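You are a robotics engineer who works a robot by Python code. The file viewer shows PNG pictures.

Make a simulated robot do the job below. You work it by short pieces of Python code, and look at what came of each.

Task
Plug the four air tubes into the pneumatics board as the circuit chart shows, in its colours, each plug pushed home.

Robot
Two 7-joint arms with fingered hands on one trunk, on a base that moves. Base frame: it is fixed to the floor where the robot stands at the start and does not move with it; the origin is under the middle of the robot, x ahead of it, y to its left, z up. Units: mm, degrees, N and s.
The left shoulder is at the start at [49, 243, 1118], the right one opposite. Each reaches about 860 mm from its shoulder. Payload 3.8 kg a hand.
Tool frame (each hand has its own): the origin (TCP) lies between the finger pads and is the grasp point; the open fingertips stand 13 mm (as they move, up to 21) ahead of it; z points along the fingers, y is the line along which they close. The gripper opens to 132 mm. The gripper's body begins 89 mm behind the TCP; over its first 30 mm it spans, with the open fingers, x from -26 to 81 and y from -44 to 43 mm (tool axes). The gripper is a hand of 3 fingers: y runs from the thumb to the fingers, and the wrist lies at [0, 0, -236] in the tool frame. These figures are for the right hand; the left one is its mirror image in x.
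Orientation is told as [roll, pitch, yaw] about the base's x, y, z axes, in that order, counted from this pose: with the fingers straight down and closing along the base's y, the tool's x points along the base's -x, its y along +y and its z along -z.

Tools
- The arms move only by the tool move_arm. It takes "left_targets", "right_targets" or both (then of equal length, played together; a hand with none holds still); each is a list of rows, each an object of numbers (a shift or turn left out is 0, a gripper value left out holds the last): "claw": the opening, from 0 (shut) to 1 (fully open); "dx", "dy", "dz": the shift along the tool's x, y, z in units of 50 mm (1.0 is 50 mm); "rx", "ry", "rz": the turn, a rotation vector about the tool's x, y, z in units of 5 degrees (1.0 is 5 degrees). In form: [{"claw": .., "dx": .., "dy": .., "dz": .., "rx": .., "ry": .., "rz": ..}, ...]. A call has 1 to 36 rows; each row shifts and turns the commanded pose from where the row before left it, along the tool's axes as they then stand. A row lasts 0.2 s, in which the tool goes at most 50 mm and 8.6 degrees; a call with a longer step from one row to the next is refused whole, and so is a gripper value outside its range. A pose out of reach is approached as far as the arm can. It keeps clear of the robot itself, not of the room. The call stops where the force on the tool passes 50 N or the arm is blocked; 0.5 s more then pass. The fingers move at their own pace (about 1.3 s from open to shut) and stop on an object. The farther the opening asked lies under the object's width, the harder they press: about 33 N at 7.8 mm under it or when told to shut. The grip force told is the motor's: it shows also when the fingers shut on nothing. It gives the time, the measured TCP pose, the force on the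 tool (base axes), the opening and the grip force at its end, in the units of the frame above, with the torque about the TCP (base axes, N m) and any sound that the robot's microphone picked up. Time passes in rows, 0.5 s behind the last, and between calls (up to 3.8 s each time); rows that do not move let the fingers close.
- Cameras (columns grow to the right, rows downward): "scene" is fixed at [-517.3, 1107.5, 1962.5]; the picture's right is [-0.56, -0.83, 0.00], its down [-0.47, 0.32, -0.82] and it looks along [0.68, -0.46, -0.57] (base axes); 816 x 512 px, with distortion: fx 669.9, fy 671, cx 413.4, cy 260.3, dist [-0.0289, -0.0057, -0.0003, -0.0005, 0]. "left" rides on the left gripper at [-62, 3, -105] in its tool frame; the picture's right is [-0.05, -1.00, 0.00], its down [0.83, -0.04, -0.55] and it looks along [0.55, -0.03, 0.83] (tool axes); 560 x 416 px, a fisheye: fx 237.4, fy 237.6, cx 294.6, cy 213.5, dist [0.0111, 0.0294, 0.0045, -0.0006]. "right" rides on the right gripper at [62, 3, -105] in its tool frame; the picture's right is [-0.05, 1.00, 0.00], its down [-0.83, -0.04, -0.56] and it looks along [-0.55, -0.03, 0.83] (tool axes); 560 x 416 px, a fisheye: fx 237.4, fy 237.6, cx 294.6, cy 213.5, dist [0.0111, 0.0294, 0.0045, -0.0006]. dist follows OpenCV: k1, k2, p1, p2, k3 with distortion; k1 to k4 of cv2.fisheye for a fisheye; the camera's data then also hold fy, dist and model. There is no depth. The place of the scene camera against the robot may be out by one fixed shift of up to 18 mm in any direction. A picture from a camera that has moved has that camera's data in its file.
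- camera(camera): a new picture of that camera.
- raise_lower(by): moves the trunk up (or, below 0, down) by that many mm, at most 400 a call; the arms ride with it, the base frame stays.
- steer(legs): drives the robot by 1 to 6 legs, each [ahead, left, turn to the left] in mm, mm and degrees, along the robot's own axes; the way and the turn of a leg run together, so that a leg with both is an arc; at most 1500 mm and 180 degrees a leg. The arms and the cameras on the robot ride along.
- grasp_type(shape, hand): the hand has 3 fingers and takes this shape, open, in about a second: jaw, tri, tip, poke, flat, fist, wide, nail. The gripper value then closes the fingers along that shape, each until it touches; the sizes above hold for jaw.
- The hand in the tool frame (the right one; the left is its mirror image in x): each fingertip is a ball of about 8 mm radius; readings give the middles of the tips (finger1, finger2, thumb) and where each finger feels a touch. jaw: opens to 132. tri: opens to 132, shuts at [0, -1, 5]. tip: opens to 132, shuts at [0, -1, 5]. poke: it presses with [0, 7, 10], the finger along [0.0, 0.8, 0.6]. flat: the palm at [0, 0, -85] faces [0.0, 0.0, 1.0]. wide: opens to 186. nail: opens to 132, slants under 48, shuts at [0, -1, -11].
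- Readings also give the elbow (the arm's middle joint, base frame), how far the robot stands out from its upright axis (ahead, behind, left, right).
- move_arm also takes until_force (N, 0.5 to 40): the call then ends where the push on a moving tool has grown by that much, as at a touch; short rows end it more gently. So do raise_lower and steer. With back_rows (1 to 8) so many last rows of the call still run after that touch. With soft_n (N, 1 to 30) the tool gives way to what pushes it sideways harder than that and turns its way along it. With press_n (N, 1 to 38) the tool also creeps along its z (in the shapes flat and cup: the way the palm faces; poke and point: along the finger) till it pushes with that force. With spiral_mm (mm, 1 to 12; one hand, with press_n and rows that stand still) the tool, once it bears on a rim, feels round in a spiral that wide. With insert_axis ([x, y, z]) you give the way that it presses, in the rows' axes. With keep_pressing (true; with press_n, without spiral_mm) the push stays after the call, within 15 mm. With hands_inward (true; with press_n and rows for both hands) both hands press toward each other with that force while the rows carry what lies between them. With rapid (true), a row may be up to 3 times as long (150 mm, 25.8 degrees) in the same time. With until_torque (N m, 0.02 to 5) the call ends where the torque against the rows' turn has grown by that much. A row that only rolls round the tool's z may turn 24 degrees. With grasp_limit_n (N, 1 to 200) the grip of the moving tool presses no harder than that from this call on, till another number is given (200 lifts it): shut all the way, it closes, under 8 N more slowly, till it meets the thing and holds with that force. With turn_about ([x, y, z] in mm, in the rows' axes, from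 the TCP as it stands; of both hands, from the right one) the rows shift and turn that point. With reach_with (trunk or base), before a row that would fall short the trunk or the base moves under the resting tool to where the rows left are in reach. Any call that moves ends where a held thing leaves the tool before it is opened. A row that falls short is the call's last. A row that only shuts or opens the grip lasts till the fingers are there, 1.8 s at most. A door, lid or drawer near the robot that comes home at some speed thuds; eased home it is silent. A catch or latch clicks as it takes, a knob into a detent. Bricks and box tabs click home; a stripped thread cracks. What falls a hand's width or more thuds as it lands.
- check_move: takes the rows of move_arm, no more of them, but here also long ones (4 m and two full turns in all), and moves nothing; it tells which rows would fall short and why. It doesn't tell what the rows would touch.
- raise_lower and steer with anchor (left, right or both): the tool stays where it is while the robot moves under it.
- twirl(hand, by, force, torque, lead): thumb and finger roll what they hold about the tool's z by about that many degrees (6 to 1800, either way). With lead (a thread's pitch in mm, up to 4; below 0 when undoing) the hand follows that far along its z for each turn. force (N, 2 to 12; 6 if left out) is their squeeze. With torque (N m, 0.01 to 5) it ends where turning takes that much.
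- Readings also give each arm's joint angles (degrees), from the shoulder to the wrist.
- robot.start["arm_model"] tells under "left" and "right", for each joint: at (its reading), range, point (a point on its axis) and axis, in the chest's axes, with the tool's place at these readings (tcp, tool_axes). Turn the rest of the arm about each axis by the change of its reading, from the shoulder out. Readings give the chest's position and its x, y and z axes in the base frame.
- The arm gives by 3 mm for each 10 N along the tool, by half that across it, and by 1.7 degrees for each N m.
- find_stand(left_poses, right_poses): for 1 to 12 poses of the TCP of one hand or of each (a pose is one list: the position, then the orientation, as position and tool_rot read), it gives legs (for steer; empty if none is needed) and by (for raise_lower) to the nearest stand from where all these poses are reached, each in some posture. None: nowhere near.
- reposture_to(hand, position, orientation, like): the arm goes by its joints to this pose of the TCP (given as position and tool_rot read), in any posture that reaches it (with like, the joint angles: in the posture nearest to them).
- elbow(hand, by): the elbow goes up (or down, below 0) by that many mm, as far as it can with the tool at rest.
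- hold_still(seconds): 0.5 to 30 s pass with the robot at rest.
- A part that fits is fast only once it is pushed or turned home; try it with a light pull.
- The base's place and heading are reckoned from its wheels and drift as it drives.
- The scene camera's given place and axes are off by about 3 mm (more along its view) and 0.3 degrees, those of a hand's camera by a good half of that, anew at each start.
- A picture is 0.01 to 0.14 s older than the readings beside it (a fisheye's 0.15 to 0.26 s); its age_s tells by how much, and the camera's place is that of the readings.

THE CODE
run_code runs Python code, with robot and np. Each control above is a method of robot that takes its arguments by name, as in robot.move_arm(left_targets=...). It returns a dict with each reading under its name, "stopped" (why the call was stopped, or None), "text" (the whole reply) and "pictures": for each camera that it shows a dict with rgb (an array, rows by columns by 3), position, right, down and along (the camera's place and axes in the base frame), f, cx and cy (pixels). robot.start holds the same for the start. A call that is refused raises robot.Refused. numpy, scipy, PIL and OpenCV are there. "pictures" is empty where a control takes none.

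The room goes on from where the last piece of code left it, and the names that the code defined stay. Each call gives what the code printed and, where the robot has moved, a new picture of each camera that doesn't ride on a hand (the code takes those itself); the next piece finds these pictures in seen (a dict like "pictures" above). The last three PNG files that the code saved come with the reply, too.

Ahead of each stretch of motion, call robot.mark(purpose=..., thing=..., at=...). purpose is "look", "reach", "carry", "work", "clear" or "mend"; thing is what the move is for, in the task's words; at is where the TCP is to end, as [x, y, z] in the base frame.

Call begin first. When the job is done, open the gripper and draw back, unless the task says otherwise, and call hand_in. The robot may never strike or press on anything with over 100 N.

Request:
begin()

```text
The code runs in /workdir/runs/start0.
time: 0.0
left_position: [345.0, 427.3, 1104.9]
left_tool_rot: [0.0, 0.0, 0.1]
left_wrist_force: [0.1, -0.1, -0.1]
left_moment: [-0.02, -0.01, 0.01]
left_opening: 132.0
left_finger_force: 0.0
left_shape: jaw
left_fingertips: [[-13.2, 74.0, 5.4], [12.5, 74.1, 4.7], [0.2, -75.3, 4.5]]
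left_joint angles: [18.2, 104.3, 34.6, 107.6, -65.9, 114.6, -57.3]
left_elbow: [107.5, 547.2, 1205.3]
right_position: [369.8, 40.8, 1081.1]
right_tool_rot: [0.0, 0.0, 0.0]
right_wrist_force: [-0.6, 0.0, 0.2]
right_moment: [0.0, 0.0, 0.0]
right_opening: 131.9
right_finger_force: 0.1
right_shape: jaw
right_fingertips: [[11.5, 73.8, 5.3], [-12.2, 74.0, 5.8], [0.4, -75.4, 3.1]]
right_joint angles: [122.0, 33.9, -58.5, 100.2, 108.3, -105.1, 7.8]
right_elbow: [379.5, -243.9, 1229.0]
trunk travel left (down, up): [-423.0, 58.0]
robot x, y, heading: [-0.8, 0.1, -0.2]
stands out: [451.0, 280.0, 619.0, 316.0]
chest position: [23.5, -0.7, 1125.6]
chest axes: [[0.9375, 0.0, -0.3479], [0.0, 1.0, 0.0], [0.3479, 0.0, 0.9375]]
at 0 s; pictures: scene
```

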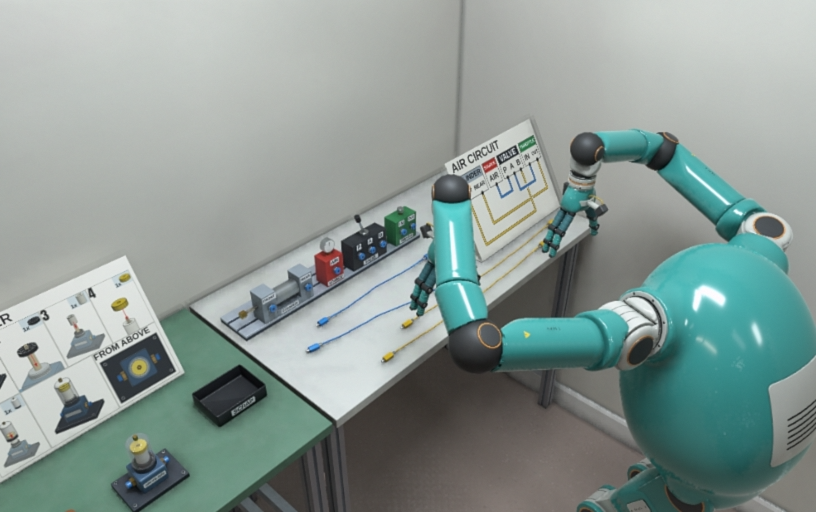

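```python
from PIL import Image
import cv2, json
print(robot.start.keys())
print(robot.start['arm_model'])
def sv(p,name,scale=1,box=None):
    im=Image.fromarray(p['rgb'] if isinstance(p,dict) else p)
    if box: im=im.crop(box)
    if scale!=1: im=im.resize((int(im.width*scale),int(im.height*scale)),Image.LANCZOS)
    im.save(name)
S0=robot.start['pictures']['scene']
print({k:v for k,v in S0.items() if k!='rgb'})
L0=robot.camera(camera='left'); R0=robot.camera(camera='right')
print(L0['text']); 
L0=L0['pictures']['left']; R0=R0['pictures']['right']
print({k:v for k,v in L0.items() if k!='rgb'})
print({k:v for k,v in R0.items() if k!='rgb'})
sv(S0,'s.png',3,(180,100,620,440)); sv(L0,'l.png',2); sv(R0,'r.png',2)
```

```text
dict_keys(['stopped', 'text', 'time', 'left_position', 'left_tool_rot', 'left_wrist_force', 'left_moment', 'left_opening', 'left_finger_force', 'left_shape', 'left_fingertips', 'left_joint angles', 'left_elbow', 'right_position', 'right_tool_rot', 'right_wrist_force', 'right_moment', 'right_opening', 'right_finger_force', 'right_shape', 'right_fingertips', 'right_joint angles', 'right_elbow', 'trunk travel left (down, up)', 'robot x, y, heading', 'stands out', 'chest position', 'chest axes', 'pictures', 'arm_model'])
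{'left': {'at': [18.16, 104.26, 34.6, 107.58, -65.92, 114.64, -57.31], 'range': [[-66.0, 170.0], [-23.0, 147.0], [-147.0, 147.0], [2.0, 144.0], [-164.0, 164.0], [-115.0, 115.0], [-172.0, 172.0]], 'point': [[20.0, 173.9, 0.0], [26.4, 242.6, 1.0], [27.9, 336.3, 25.0], [49.4, 548.7, 103.9], [109.8, 527.5, 180.4], [225.6, 428.3, 313.4], [244.7, 428.3, 261.9]], 'axis': [[0.0, -0.9553, -0.2955], [0.9502, -0.0921, 0.2977], [-0.0159, -0.9684, -0.2487], [0.7958, 0.1383, -0.5896], [-0.5723, 0.4902, -0.6574], [0.5055, 0.8421, 0.1879], [-0.3483, -0.0001, 0.9374]], 'slides': [False, False, False, False, False, False, False], 'tcp': [307.9, 428.3, 91.9], 'tool_axes': [[-0.9374, -0.0011, -0.3483], [-0.001, 1.0, -0.0003], [0.3483, 0.0001, -0.9374]]}, 'right': {'at': [121.99, 33.91, -58.47, 100.21, 108.27, -105.14, 7.78], 'range': [[-66.0, 170.0], [-23.0, 147.0], [-147.0, 147.0], [2.0, 144.0], [-164.0, 164.0], [-115.0, 115.0], [-172.0, 172.0]], 'point': [[20.0, -173.9, 0.0], [37.3, -233.7, 29.8], [115.9, -245.8, 84.9], [297.1, -245.9, 222.6], [300.2, -153.5, 259.9], [257.3, 40.1, 300.5], [276.5, 40.1, 248.9]], 'axis': [[0.0, -0.9553, 0.2955], [0.5298, -0.2506, -0.8102], [0.8123, -0.1249, 0.5698], [-0.5792, -0.2884, 0.7625], [-0.2119, 0.9564, 0.2008], [0.9291, 0.1335, 0.345], [0.3481, 0.0009, -0.9375]], 'slides': [False, False, False, False, False, False, False], 'tcp': [339.6, 40.3, 78.9], 'tool_axes': [[-0.9375, 0.0019, -0.348], [0.0015, 1.0, 0.0015], [0.3481, 0.0009, -0.9375]]}}
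{'position': array([-517.3, 1107.5, 1962.5]), 'right': array([-0.5634, -0.8262,  0.    ]), 'down': array([-0.4711,  0.3212, -0.8215]), 'along': array([ 0.6787, -0.4628, -0.5702]), 'f': 669.9, 'cx': 413.4, 'cy': 260.3, 'fy': 671.0, 'dist': array([-0.0289, -0.0057, -0.0003, -0.0005,  0.    ]), 'model': 'radial', 'age_s': 0.093}
taken
{'position': array([ 406.7,  430.4, 1208.7]), 'right': array([ 5.380e-02, -9.986e-01, -7.000e-04]), 'down': array([-0.8298, -0.0451,  0.5562]), 'along': array([-0.5554, -0.0294, -0.8311]), 'f': 237.4, 'cx': 294.6, 'cy': 213.5, 'fy': 237.6, 'dist': array([ 0.0111,  0.0294,  0.0045, -0.0006]), 'model': 'fisheye', 'age_s': 0.167}
{'position': array([ 309. ,   43.9, 1187.3]), 'right': array([0.055 , 0.9984, 0.0011]), 'down': array([ 0.8302, -0.0463,  0.5555]), 'along': array([ 0.5547, -0.0296, -0.8315]), 'f': 237.4, 'cx': 294.6, 'cy': 213.5, 'fy': 237.6, 'dist': array([ 0.0111,  0.0294,  0.0045, -0.0006]), 'model': 'fisheye', 'age_s': 0.197}
at 0 s; pictures: s.png, l.png, r.png
```

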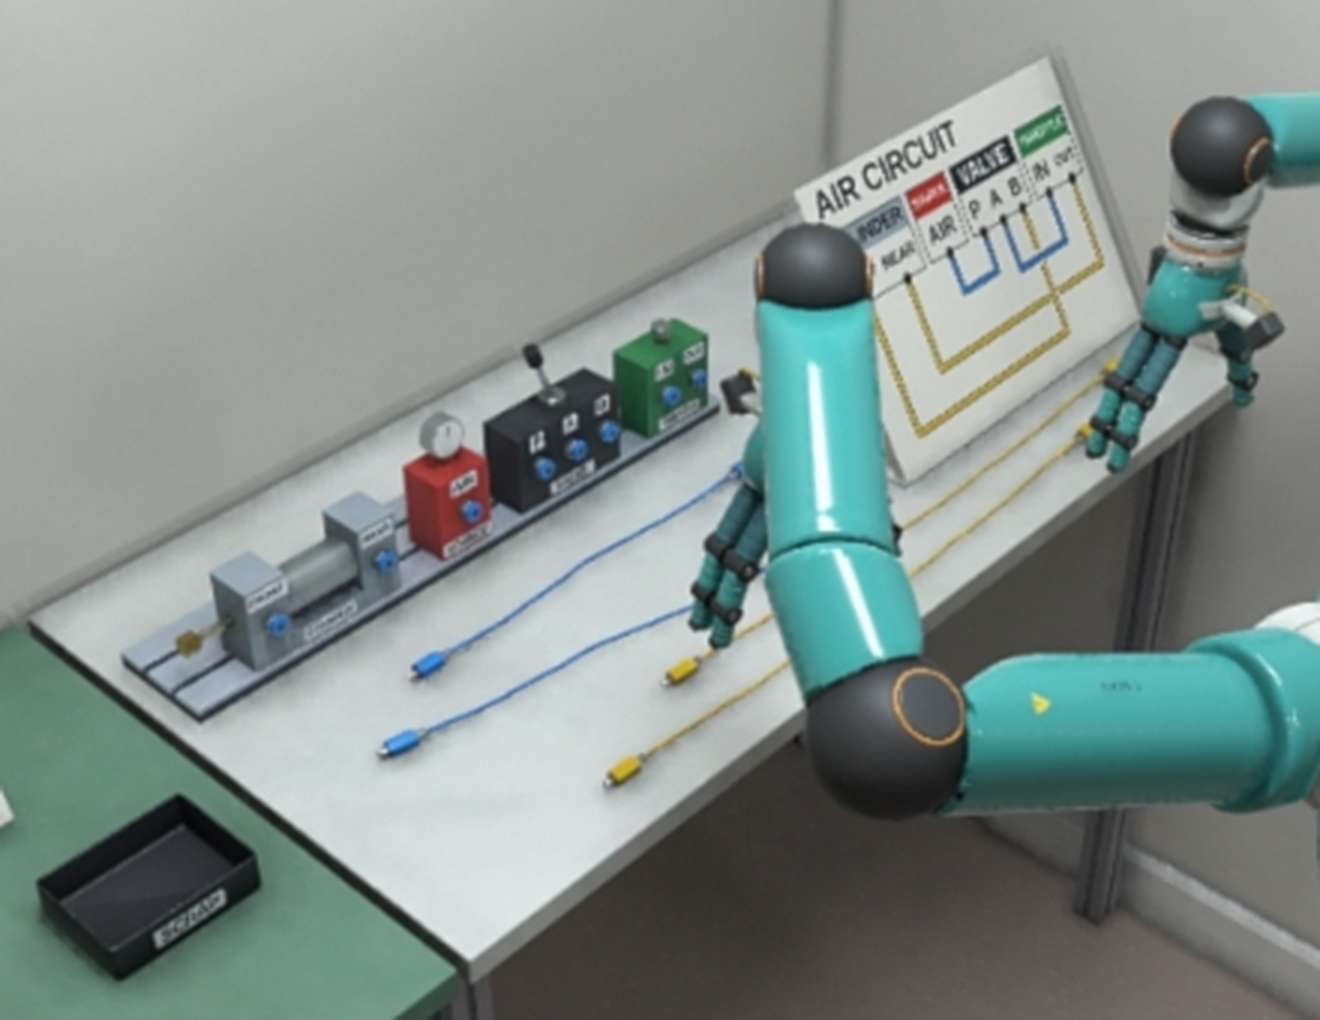

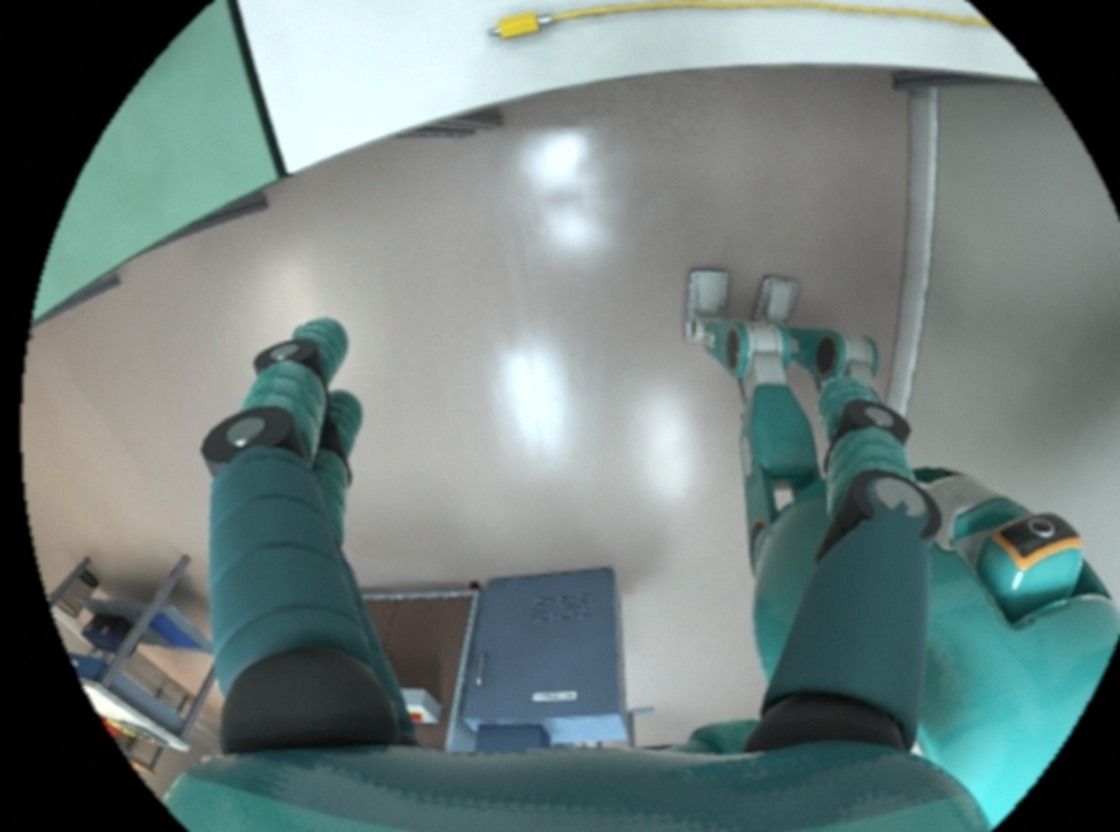

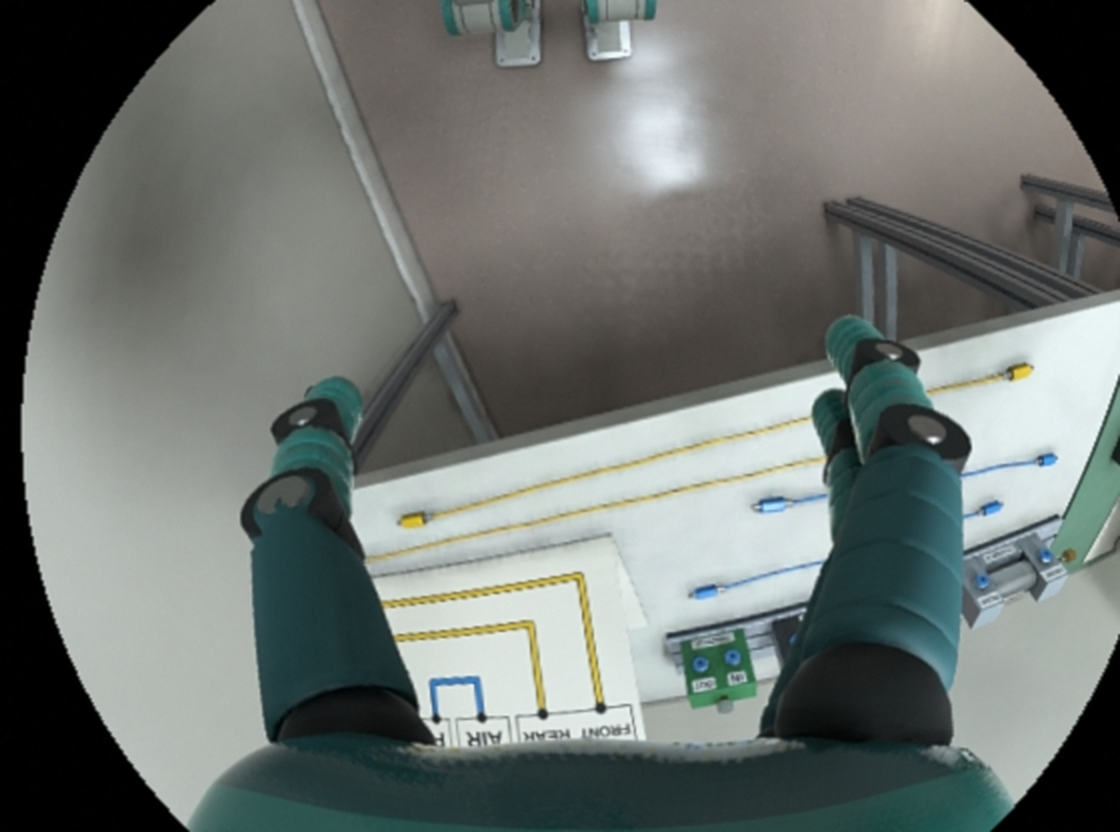

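```python
def ray(p,uv):
    uv=np.array(uv,float).reshape(-1,1,2)
    K=np.array([[p['f'],0,p['cx']],[0,p['fy'],p['cy']],[0,0,1]])
    if p['model']=='fisheye':
        out=[]
        for u,v in uv[:,0]:
            x=(u-p['cx'])/p['f']; y=(v-p['cy'])/p['fy']; td=np.hypot(x,y); t=td; k=p['dist']
            for _ in range(30):
                g=t*(1+k[0]*t**2+k[1]*t**4+k[2]*t**6+k[3]*t**8)-td
                dg=1+3*k[0]*t**2+5*k[1]*t**4+7*k[2]*t**6+9*k[3]*t**8
                t-=g/dg
            s=np.sin(t)/max(td,1e-9)
            out.append([x*s,y*s,np.cos(t)])
        c=np.array(out)
    else:
        n=cv2.undistortPoints(uv,K,np.array(p['dist']))[:,0]
        c=np.c_[n,np.ones(len(n))]
    M=np.array([p['right'],p['down'],p['along']])
    d=c@M; d/=np.linalg.norm(d,axis=1)[:,None]
    return d[0] if len(d)==1 else d
def proj(p,X):
    X=np.array(X,float); one=X.ndim==1; X=X.reshape(-1,3)
    M=np.array([p['right'],p['down'],p['along']]); c=(X-p['position'])@M.T; k=p['dist']
    if p['model']=='fisheye':
        r=np.hypot(c[:,0],c[:,1]); t=np.arctan2(r,c[:,2]); td=t*(1+k[0]*t**2+k[1]*t**4+k[2]*t**6+k[3]*t**8)
        x=c[:,0]/np.maximum(r,1e-9)*td; y=c[:,1]/np.maximum(r,1e-9)*td
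    else:
        a=c[:,0]/c[:,2]; b=c[:,1]/c[:,2]; r2=a*a+b*b; f=1+k[0]*r2+k[1]*r2**2+k[4]*r2**3
        x=a*f+2*k[2]*a*b+k[3]*(r2+2*a*a); y=b*f+k[2]*(r2+2*b*b)+2*k[3]*a*b
    o=np.c_[x*p['f']+p['cx'],y*p['fy']+p['cy']]
    return o[0] if one else o
def tri(obs):
    A=np.zeros((3,3)); b=np.zeros(3)
    for p,uv in obs:
        d=ray(p,uv); P=np.eye(3)-np.outer(d,d); A+=P; b+=P@p['position']
    X=np.linalg.solve(A,b)
    return X,[np.round(proj(p,X)-uv,1).tolist() for p,uv in obs]
def onz(p,uv,z):
    d=ray(p,uv); return p['position']+d*(z-p['position'][2])/d[2]
from PIL import ImageDraw
def zoom(p,name,box,s=6,pts=None,grid=10):
    rgb=p['rgb'] if isinstance(p,dict) else p
    im=Image.fromarray(rgb).crop(box); im=im.resize((im.width*s,im.height*s),Image.BICUBIC)
    d=ImageDraw.Draw(im)
    if grid:
        for u in range((box[0]//grid+1)*grid,box[2],grid):
            x=(u-box[0]+.5)*s; d.line([x,0,x,6],fill=(255,0,0)); d.text((x-8,8),str(u),fill=(255,0,0))
        for v in range((box[1]//grid+1)*grid,box[3],grid):
            y=(v-box[1]+.5)*s; d.line([0,y,6,y],fill=(255,0,0)); d.text((8,y-5),str(v),fill=(255,0,0))
    if pts is not None:
        for u,v in pts:
            x=(u-box[0]+.5)*s; y=(v-box[1]+.5)*s
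            d.line([x-5,y,x+5,y],fill=(255,0,255)); d.line([x,y-5,x,y+5],fill=(255,0,255))
    if name: im.save(name)
    return im
# average a few pictures to reduce grain
def avg(cam,n=4):
    ps=[robot.camera(camera=cam)['pictures'][cam] for _ in range(n)]
    p=dict(ps[-1]); p['rgb']=np.mean([q['rgb'].astype(float) for q in ps],0).round().astype(np.uint8); return p
S0=avg('scene'); R0=avg('right'); L0=avg('left')
zoom(S0,'a.png',(435,110,575,270),7)
zoom(S0,'b.png',(215,195,435,375),6)
zoom(R0,'c.png',(320,160,560,370),5)
```

```text
at 0 s; pictures: a.png, b.png, c.png
```

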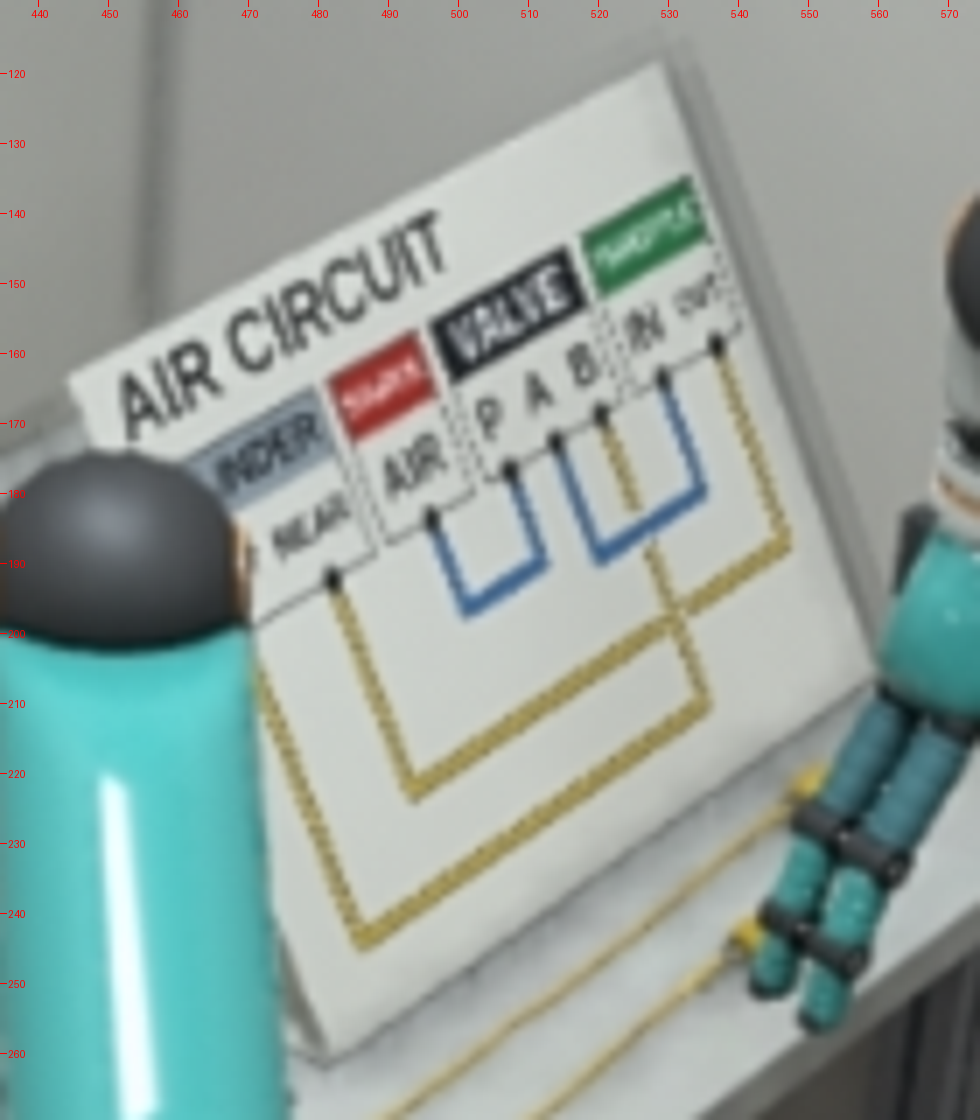

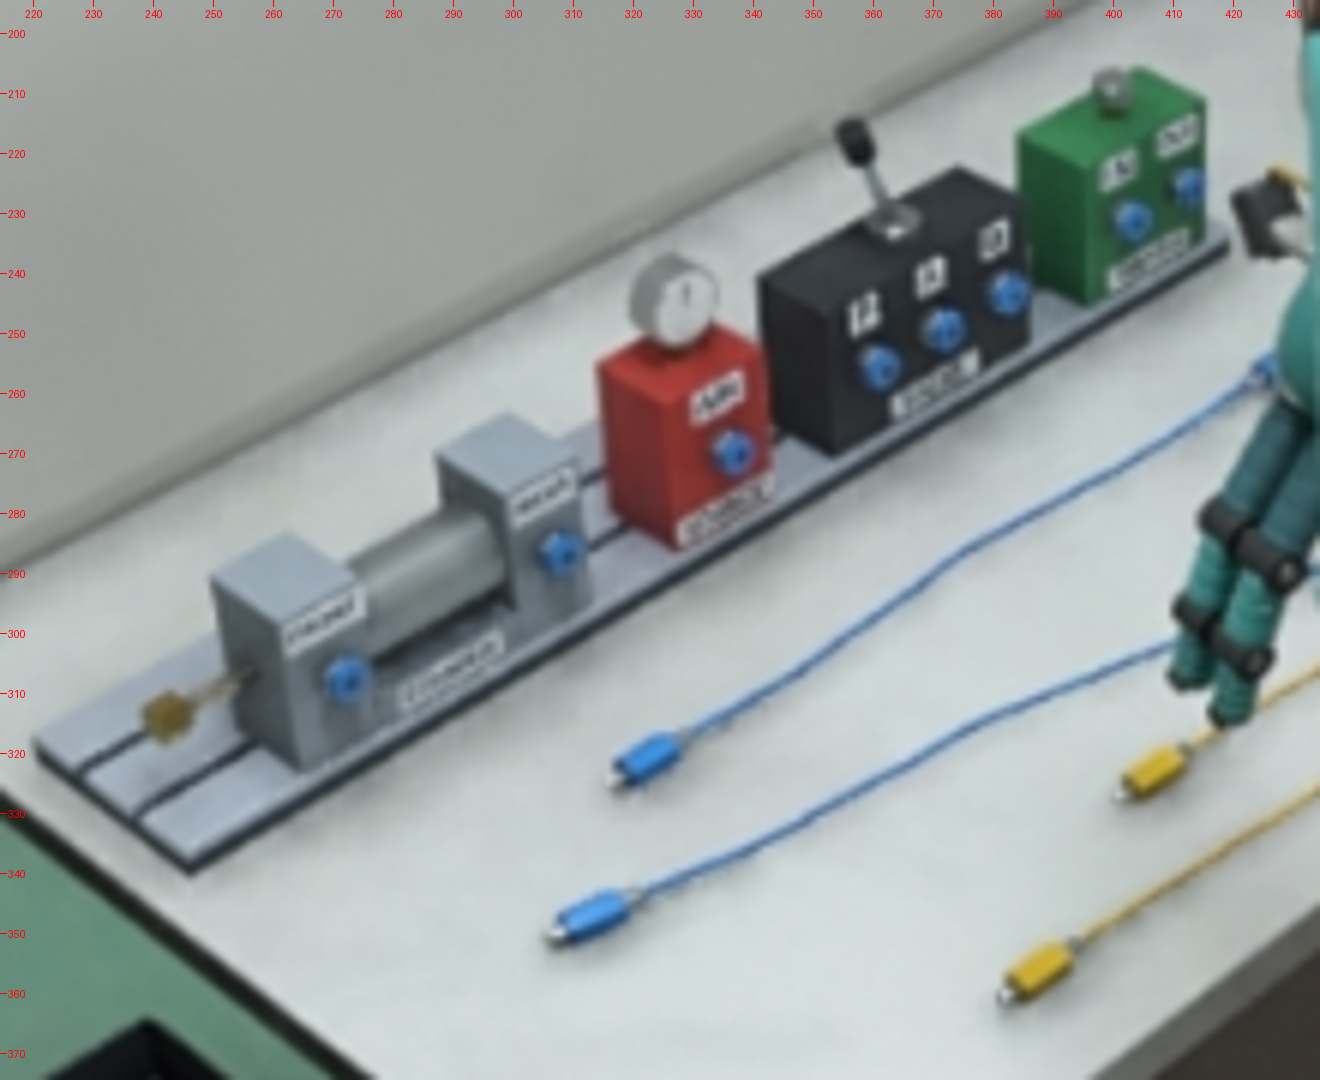

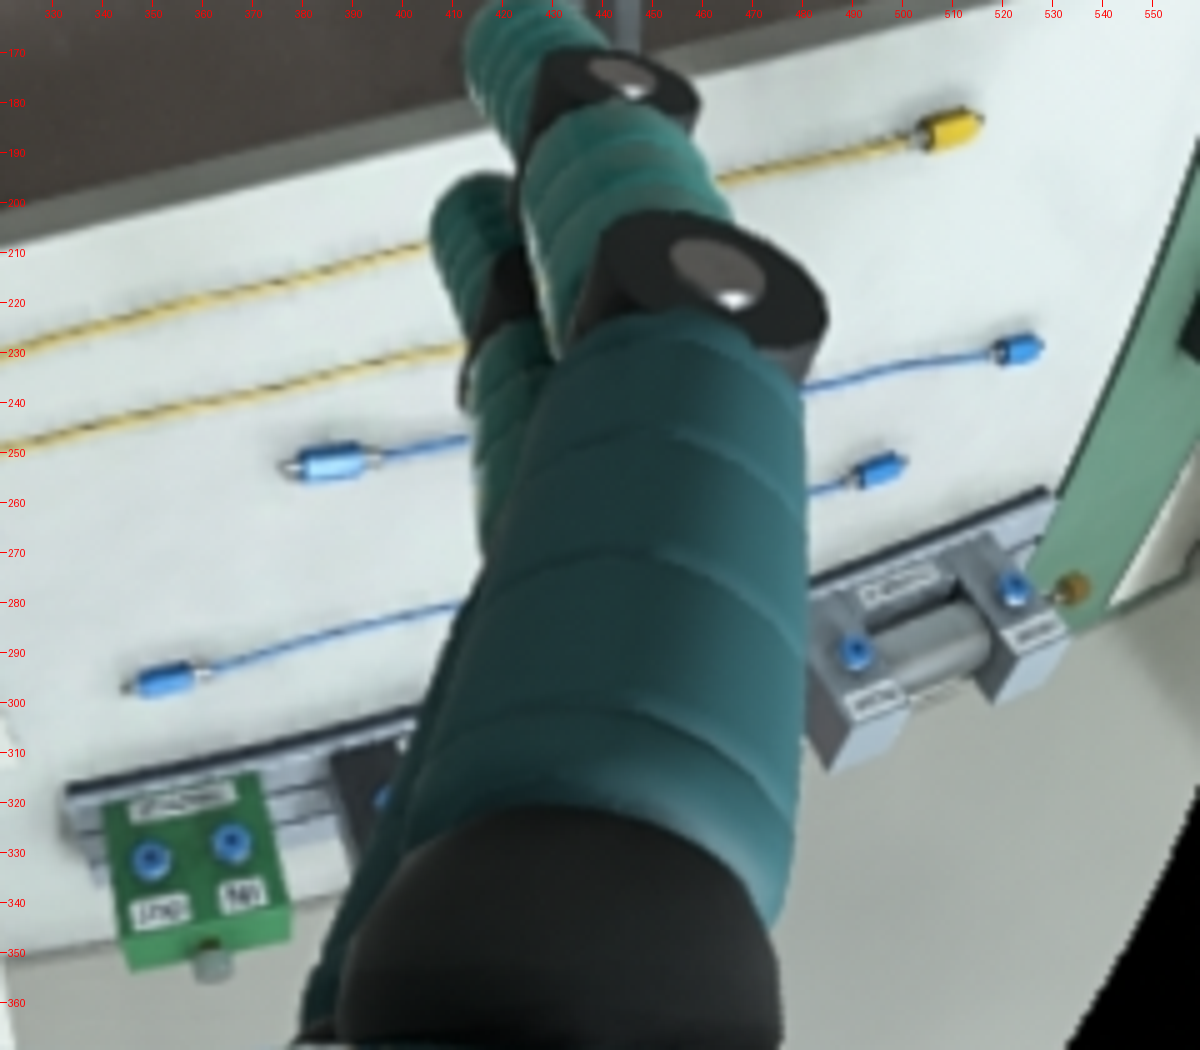

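```python
def z2(box,s,x,y): return (box[0]+x/s-.5, box[1]+y/s-.5)
bS=(215,195); bR=(320,160)
pairs={'FRONT':((346,680),(1015,589)),'REAR':((561,554),(855,652)),'IN':((1133,221),(231,844)),'OUT':((1188,188),(151,861)),
'b1L':((647,760),(879,470)),'b2L':((593,916),(1018,349)),'y2L':((1038,971),(950,129)),'cornerL':((192,874),(1046,488)),'cornerR':((1229,250),(68,785)),'rod':((167,717),(1073,589))}
for k,(a,b) in pairs.items():
    X,e=tri([(S0,z2(bS,6,*a)),(R0,z2(bR,5,*b))]); print(k,X.round(1),e)
print(tri([(L0,(258.8,12.3)),(R0,z2(bR,5,950,129))]))
print(tri([(L0,(258.8,12.3)),(S0,z2(bS,6,1038,971))]))
zoom(L0,'a.png',(100,0,330,100),6)
zoom(R0,'b.png',(160,225,340,385),6)
```

```text
FRONT [757.5 663.4 904.8] [[0.8, 2.8], [0.2, 2.5]]
REAR [785.5 549.4 903.6] [[0.8, 3.0], [0.1, 2.9]]
IN [872.  194.9 902.6] [[0.3, 2.8], [-0.4, 3.1]]
OUT [884.4 154.2 901.1] [[0.2, 2.7], [-0.5, 3.0]]
b1L [700.6 556.  849.6] [[1.1, 2.9], [0.4, 3.0]]
b2L [625.2 620.4 850.2] [[1.3, 2.9], [0.5, 3.0]]
y2L [495.7 487.1 851.3] [[1.7, 2.5], [0.8, 3.3]]
cornerL [747.8 744.5 845. ] [[1.0, 2.8], [0.3, 2.4]]
cornerR [899.4 117.8 842.1] [[0.4, 3.0], [-0.4, 3.2]]
rod [775.6 735.  904.5] [[0.9, 3.2], [0.3, 2.7]]
(array([491.47496859, 484.68180534, 847.89363447]), [[-0.3, 1.2], [-0.3, 0.8]])
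(array([494.81240528, 486.55301049, 857.41968196]), [[-2.6, -2.7], [2.0, 0.7]])
at 0 s; pictures: a.png, b.png
```

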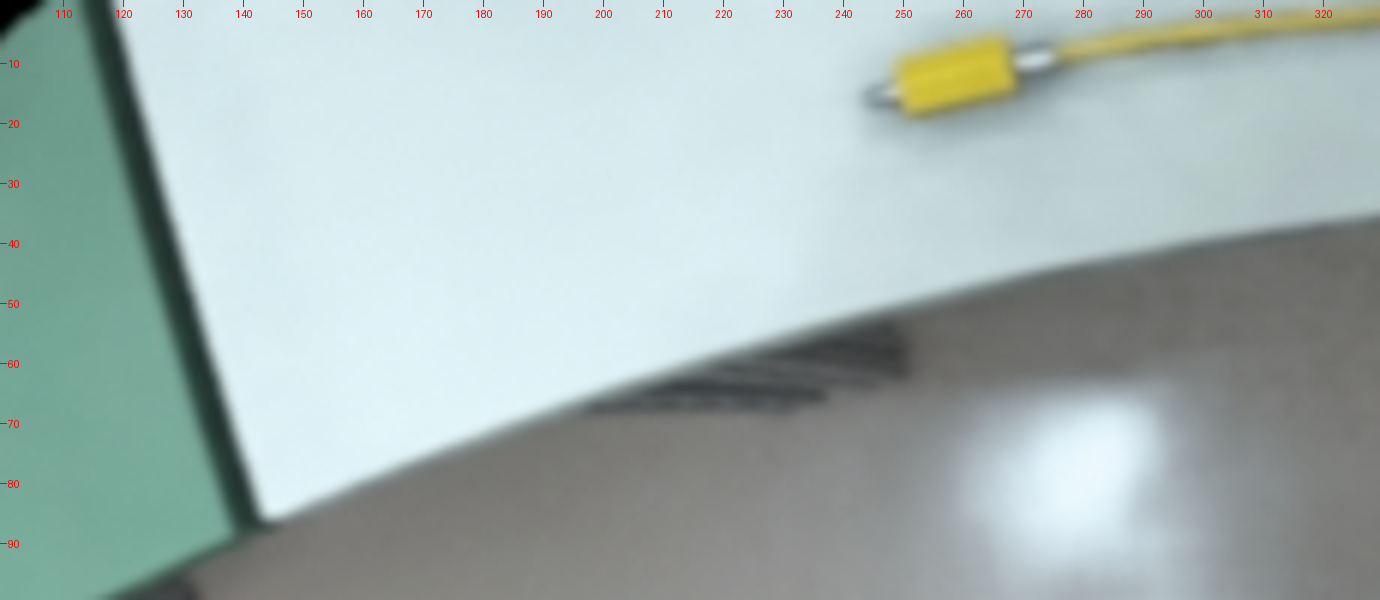

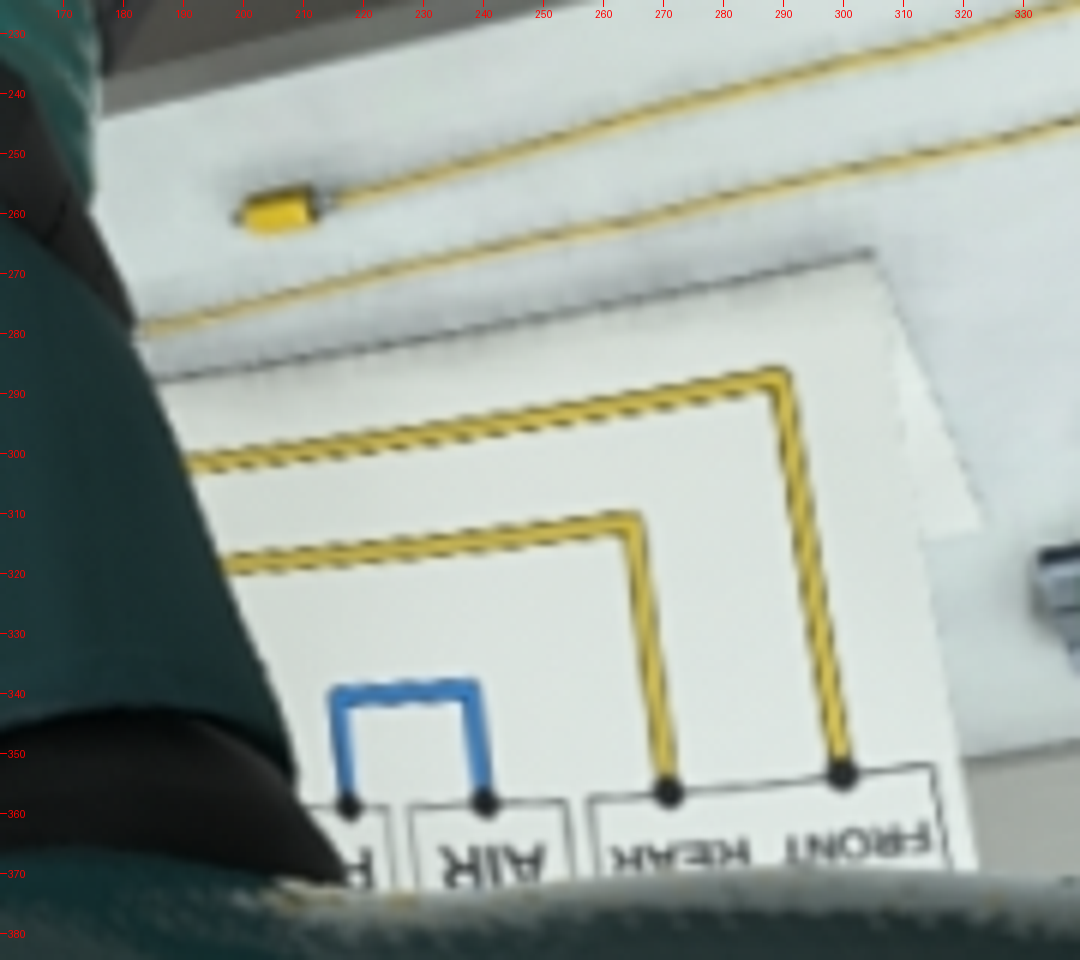

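```python
from scipy.spatial.transform import Rotation as Rot
from scipy.optimize import least_squares
B0=np.diag([-1.,1,-1])
def rpy2R(r): return Rot.from_euler('xyz',r,degrees=True).as_matrix()@B0
def R2rpy(R): return Rot.from_matrix(R@B0).as_euler('xyz',degrees=True)
st=robot.start
def tips(st,h): return np.array(st[h+'_position'])+np.array(st[h+'_fingertips'])@rpy2R(st[h+'_tool_rot']).T
tl=tips(st,'left'); tr=tips(st,'right')
print(proj(S0,tl),proj(S0,tr))
zoom(S0,'a.png',(395,270,455,330),12,proj(S0,tl))
zoom(S0,'b.png',(525,190,615,270),12,proj(S0,tr))
```

```text
[[417.14184316 310.29811788]
 [424.35701973 316.7006455 ]
 [478.37169563 288.20483321]] [[553.66200258 259.00621615]
 [546.49456171 254.47390887]
 [594.89387595 236.55637017]]
at 0 s; pictures: a.png, b.png
```

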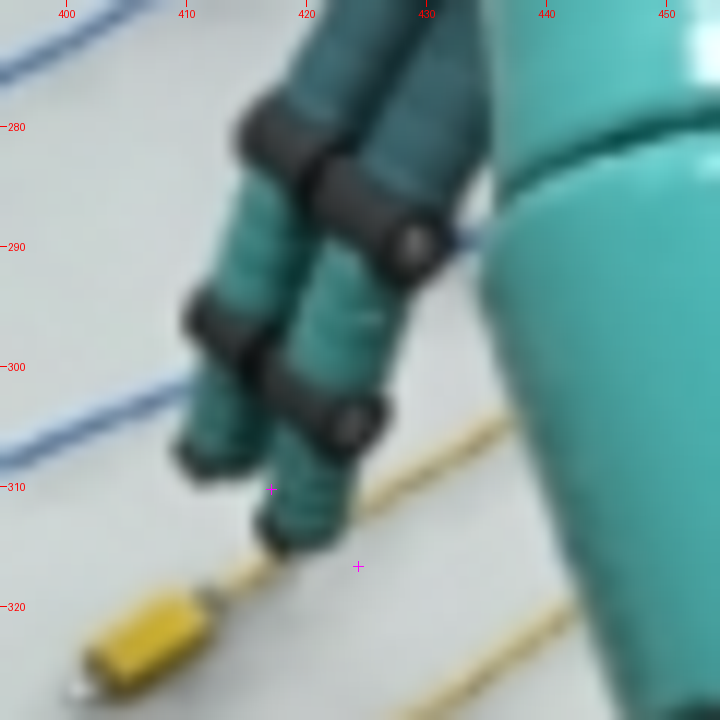

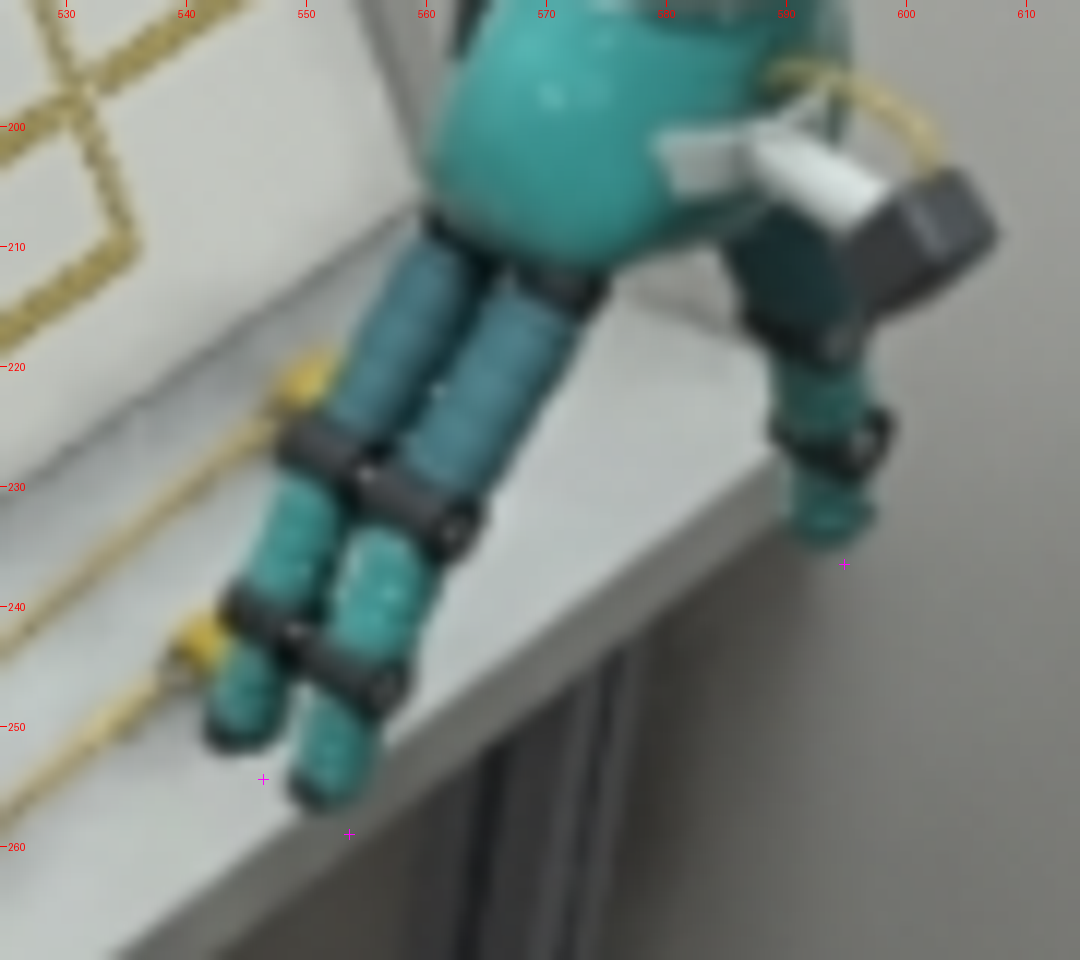

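```python
tipobs=[(tl[0],(412.3,305.7)),(tl[1],(419.6,311.7)),(tr[0],(552.0,253.7)),(tr[1],(544.9,249.0)),(tr[2],(593.6,231.7))]
def mkS(x):
    p=dict(S0); p['position']=S0['position']+x[:3]; Q=Rot.from_rotvec(np.radians(x[3:6])).as_matrix()
    for k in('right','down','along'): p[k]=Q@S0[k]
    return p
def res(x):
    p=mkS(x); r=[]
    for X,uv in tipobs: r+=list((proj(p,X)-uv)/0.7)
    for k,(a,b) in pairs.items():
        X,e=tri([(p,z2(bS,6,*a)),(R0,z2(bR,5,*b))]); r+=list((proj(p,X)-z2(bS,6,*a))/1.0)+list((proj(R0,X)-z2(bR,5,*b))/1.0)
    r+=list(x[:3]/10)+list(x[3:]/0.2)
    return np.array(r)
o=least_squares(res,np.zeros(6)); print(o.x.round(2),o.fun[:10].round(1))
SX=o.x; S=mkS(SX)
P={}
for k,(a,b) in pairs.items():
    X,e=tri([(S,z2(bS,6,*a)),(R0,z2(bR,5,*b))]); P[k]=X; print(k,X.round(1),e)
zp=np.mean([P[k][2] for k in('FRONT','REAR','IN','OUT')]); zt=np.mean([P[k][2] for k in('b1L','b2L','y2L')])
for k,a in {'AIR':(733,453),'P':(879,369),'A':(944,330),'B':(1009,294)}.items():
    P[k]=onz(S,z2(bS,6,*a),zp); print(k,P[k].round(1))
P['y1L']=onz(S,z2(bS,6,1154,772),zt)
P['b1R']=onz(R0,z2(bR,5,165,680),zt);P['b2R']=onz(R0,z2(bR,5,331,462),zt);P['y2R']=onz(R0,z2((160,225),6,279,212),zt)
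P['y1R']=onz(S,(551,220.3),zt)
for k in('y1L','b1R','b2R','y2R','y1R'): print(k,P[k].round(1))
u=P['FRONT']-P['OUT']; u[2]=0; u/=np.linalg.norm(u); n=np.array([u[1],-u[0],0]); print(u,n,np.degrees(np.arctan2(n[1],n[0])))
for k in P: print(k, np.round([P[k]@n,P[k]@u,P[k][2]],1))
for nm,(p,uv,z) in {'chart bl':(R0,z2((160,225),6,872,252),zt-8),'chart bl s':(S,z2((435,110),7,325,1068),zt-8),'chart br':(S,(560,207),zt-8),'chart back':(R0,z2((160,225),6,982,528),zt-8),'table fl':(L0,(143.5,86),zt-8),'table fl s':(S,(337,421),zt-8),'table bl':(S,(190,305),zt-8),'tablefr':(S,(589,228),zt-8)}.items():
    X=onz(p,uv,z); print(nm,X.round(),np.round([X@n,X@u]))
```

```text
[  4.33 -14.64 -16.1    0.07   0.22   0.09] [ 0.6 -0.7  0.5 -0.  -0.5  0.2 -0.7  0.4 -0.1 -0.5]
FRONT [747.7 656.8 902.2] [[-0.1, -0.1], [-0.0, -0.1]]
REAR [775.2 544.1 901. ] [[0.0, 0.2], [-0.0, 0.1]]
IN [859.2 194.1 900.7] [[-0.0, 0.1], [-0.0, 0.1]]
OUT [870.9 154.1 899.6] [[-0.0, 0.1], [-0.0, 0.1]]
b1L [691.8 551.2 847.3] [[0.1, 0.2], [0.0, 0.2]]
b2L [617.3 615.  848. ] [[0.1, 0.2], [0.0, 0.2]]
y2L [489.6 484.1 848.6] [[0.1, 0.1], [0.0, 0.1]]
cornerL [738.2 737.3 842.9] [[-0.1, -0.1], [-0.0, -0.1]]
cornerR [886.6 118.1 840.7] [[0.0, 0.4], [-0.1, 0.4]]
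rod [765.5 727.5 901.9] [[0.0, 0.2], [-0.0, 0.2]]
AIR [799.6 446.8 900.9]
P [819.8 359.6 900.9]
A [830.4 318.4 900.9]
B [839.  277.4 900.9]
y1L [565.4 378.4 848. ]
b1R [780.7 158.3 848. ]
b2R [640.5 213.6 848. ]
y2R [ 642.4 -161.6  848. ]
y1R [ 723.2 -270.1  848. ]
[-0.23799068  0.97126744  0.        ] [0.97126744 0.23799068 0.        ] 13.767979028582149
FRONT [882.5 460.  902.2]
REAR [882.4 344.  901. ]
IN [880.7 -16.  900.7]
OUT [882.5 -57.6 899.6]
b1L [803.1 370.7 847.3]
b2L [745.9 450.4 848. ]
y2L [590.8 353.6 848.6]
cornerL [892.5 540.4 842.9]
cornerR [889.3 -96.3 840.7]
rod [916.6 524.4 901.9]
AIR [882.9 243.6 900.9]
P [881.9 154.2 900.9]
A [882.3 111.7 900.9]
B [881.   69.8 900.9]
y1L [639.3 233.  848. ]
b1R [796. -32. 848.]
b2R [673.  55. 848.]
y2R [ 585.5 -309.8  848. ]
y1R [ 638.2 -434.5  848. ]
chart bl [676.  46. 840.] [ 667. -116.]
chart bl s [678.  47. 840.] [ 670. -115.]
chart br [ 776. -362.  840.] [ 668. -537.]
chart back [861.  90. 840.] [ 858. -117.]
table fl [397. 677. 840.] [547. 564.]
table fl s [389. 677. 840.] [539. 565.]
table bl [954. 806. 840.] [1119.  556.]
tablefr [ 633. -346.  840.] [ 532. -487.]
at 0 s; pictures: none, as the robot has not moved
```

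```python
def nu(X): X=np.array(X); return np.round([X@n,X@u,X[2]],1)
for k,(a,b) in {'thr TL':((1087,167),(290,905)),'thr TR':((1205,98),(125,935)),'thr BL':((1087,305),(258,772)),'thr backTL':((1017,133),(292,940)),'knob':((1112,90),(212,970)),'lbl IN':((1118,170),(242,895)),'lbl OUT':((1177,135),(160,912)),'lbl thr':((1150,260),(182,799)),'lbl FRONT':((323,619),(1035,634)),'lbl REAR':((545,492),(875,702))}.items():
    X,e=tri([(S,z2(bS,6,*a)),(R0,z2(bR,5,*b))]); print(k,nu(X),e)
def onn(p,uv,nn):
    d=ray(p,uv); return p['position']+d*(nn-p['position']@n)/(d@n)
for k,a,nn in [('gauge top',(672,255),912),('lever',(853,125),930),('red TL',(672,408),893),('red TR',(770,355),893),('valve TL',(830,318),893),('FRONT TL',(285,622),893)]:
    print(k,nu(onn(S,z2(bS,6,*a),nn)))
for k,a in {'tip':(865,98),'front':(898,90),'rear':(1013,63),'ferr':(1058,56),'w1':(950,48),'w2':(962,107)}.items():
    print(k,nu(onz(L0,z2((100,0),6,*a),848)))
for k,a in {'tip':(278,468),'front':(297,466),'rear':(364,458),'ferr':(383,456),'w1':(329,444),'w2':(333,480)}.items():
    print(k,nu(onz(R0,z2(bR,5,*a),848)))
print('chart top', nu(tri([(S,z2((435,110),7,333,580)),(R0,z2((160,225),6,669,792))])[0]))
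print('chart tl', nu(S['position']+ray(S,z2((435,110),7,68,378))*((-115-S['position']@u)/(ray(S,z2((435,110),7,68,378))@u))))
zoom(R0,'a.png',(330,305,390,360),16)
zoom(S,'b.png',(560,200,816,512),3,grid=20)
zoom(L0,'c.png',(320,110,560,416),3,grid=20)
```

```text
thr TL [889.3   6.6 938. ] [[-0.0, 0.1], [-0.0, 0.1]]
thr TR [889.1 -77.3 937.2] [[-0.0, 0.7], [-0.2, 0.8]]
thr BL [890.7   6.4 857.5] [[0.1, 0.4], [-0.0, 0.5]]
thr backTL [935.7   6.5 938.2] [[-0.0, 0.1], [-0.0, 0.1]]
knob [913.5 -37.  953. ] [[-0.0, -0.3], [0.1, -0.3]]
lbl IN [889.9 -15.6 926.1] [[-0.0, 0.1], [-0.0, 0.1]]
lbl OUT [889.8 -57.7 926.4] [[-0.0, 0.2], [-0.0, 0.2]]
lbl thr [888.4 -36.3 864.4] [[0.0, 0.3], [-0.0, 0.3]]
lbl FRONT [892.8 459.7 928.2] [[-0.0, -0.1], [-0.0, -0.1]]
lbl REAR [890.6 342.6 929.3] [[0.0, 0.1], [-0.0, 0.1]]
gauge top [912.  244.8 993.5]
lever [930.  118.  995.2]
red TL [893.  267.7 933.1]
red TR [893.  209.4 931.5]
valve TL [893.  172.3 932.9]
FRONT TL [893.  477.4 936.6]
tip [594.7 374.5 848. ]
front [594.5 366.6 848. ]
rear [594.4 339.6 848. ]
ferr [593.7 329.3 848. ]
w1 [601.5 352.9 848. ]
w2 [586.7 353.1 848. ]
tip [668.3  32.3 848. ]
front [670.   40.4 848. ]
rear [675.8  69.5 848. ]
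ferr [677.7  77.9 848. ]
w1 [662.3  54.7 848. ]
w2 [684.   55.4 848. ]
chart top [ 753.3 -215.4  995. ]
chart tl [ 816.2 -115.  1103.8]
at 0 s; pictures: a.png, b.png, c.png
```

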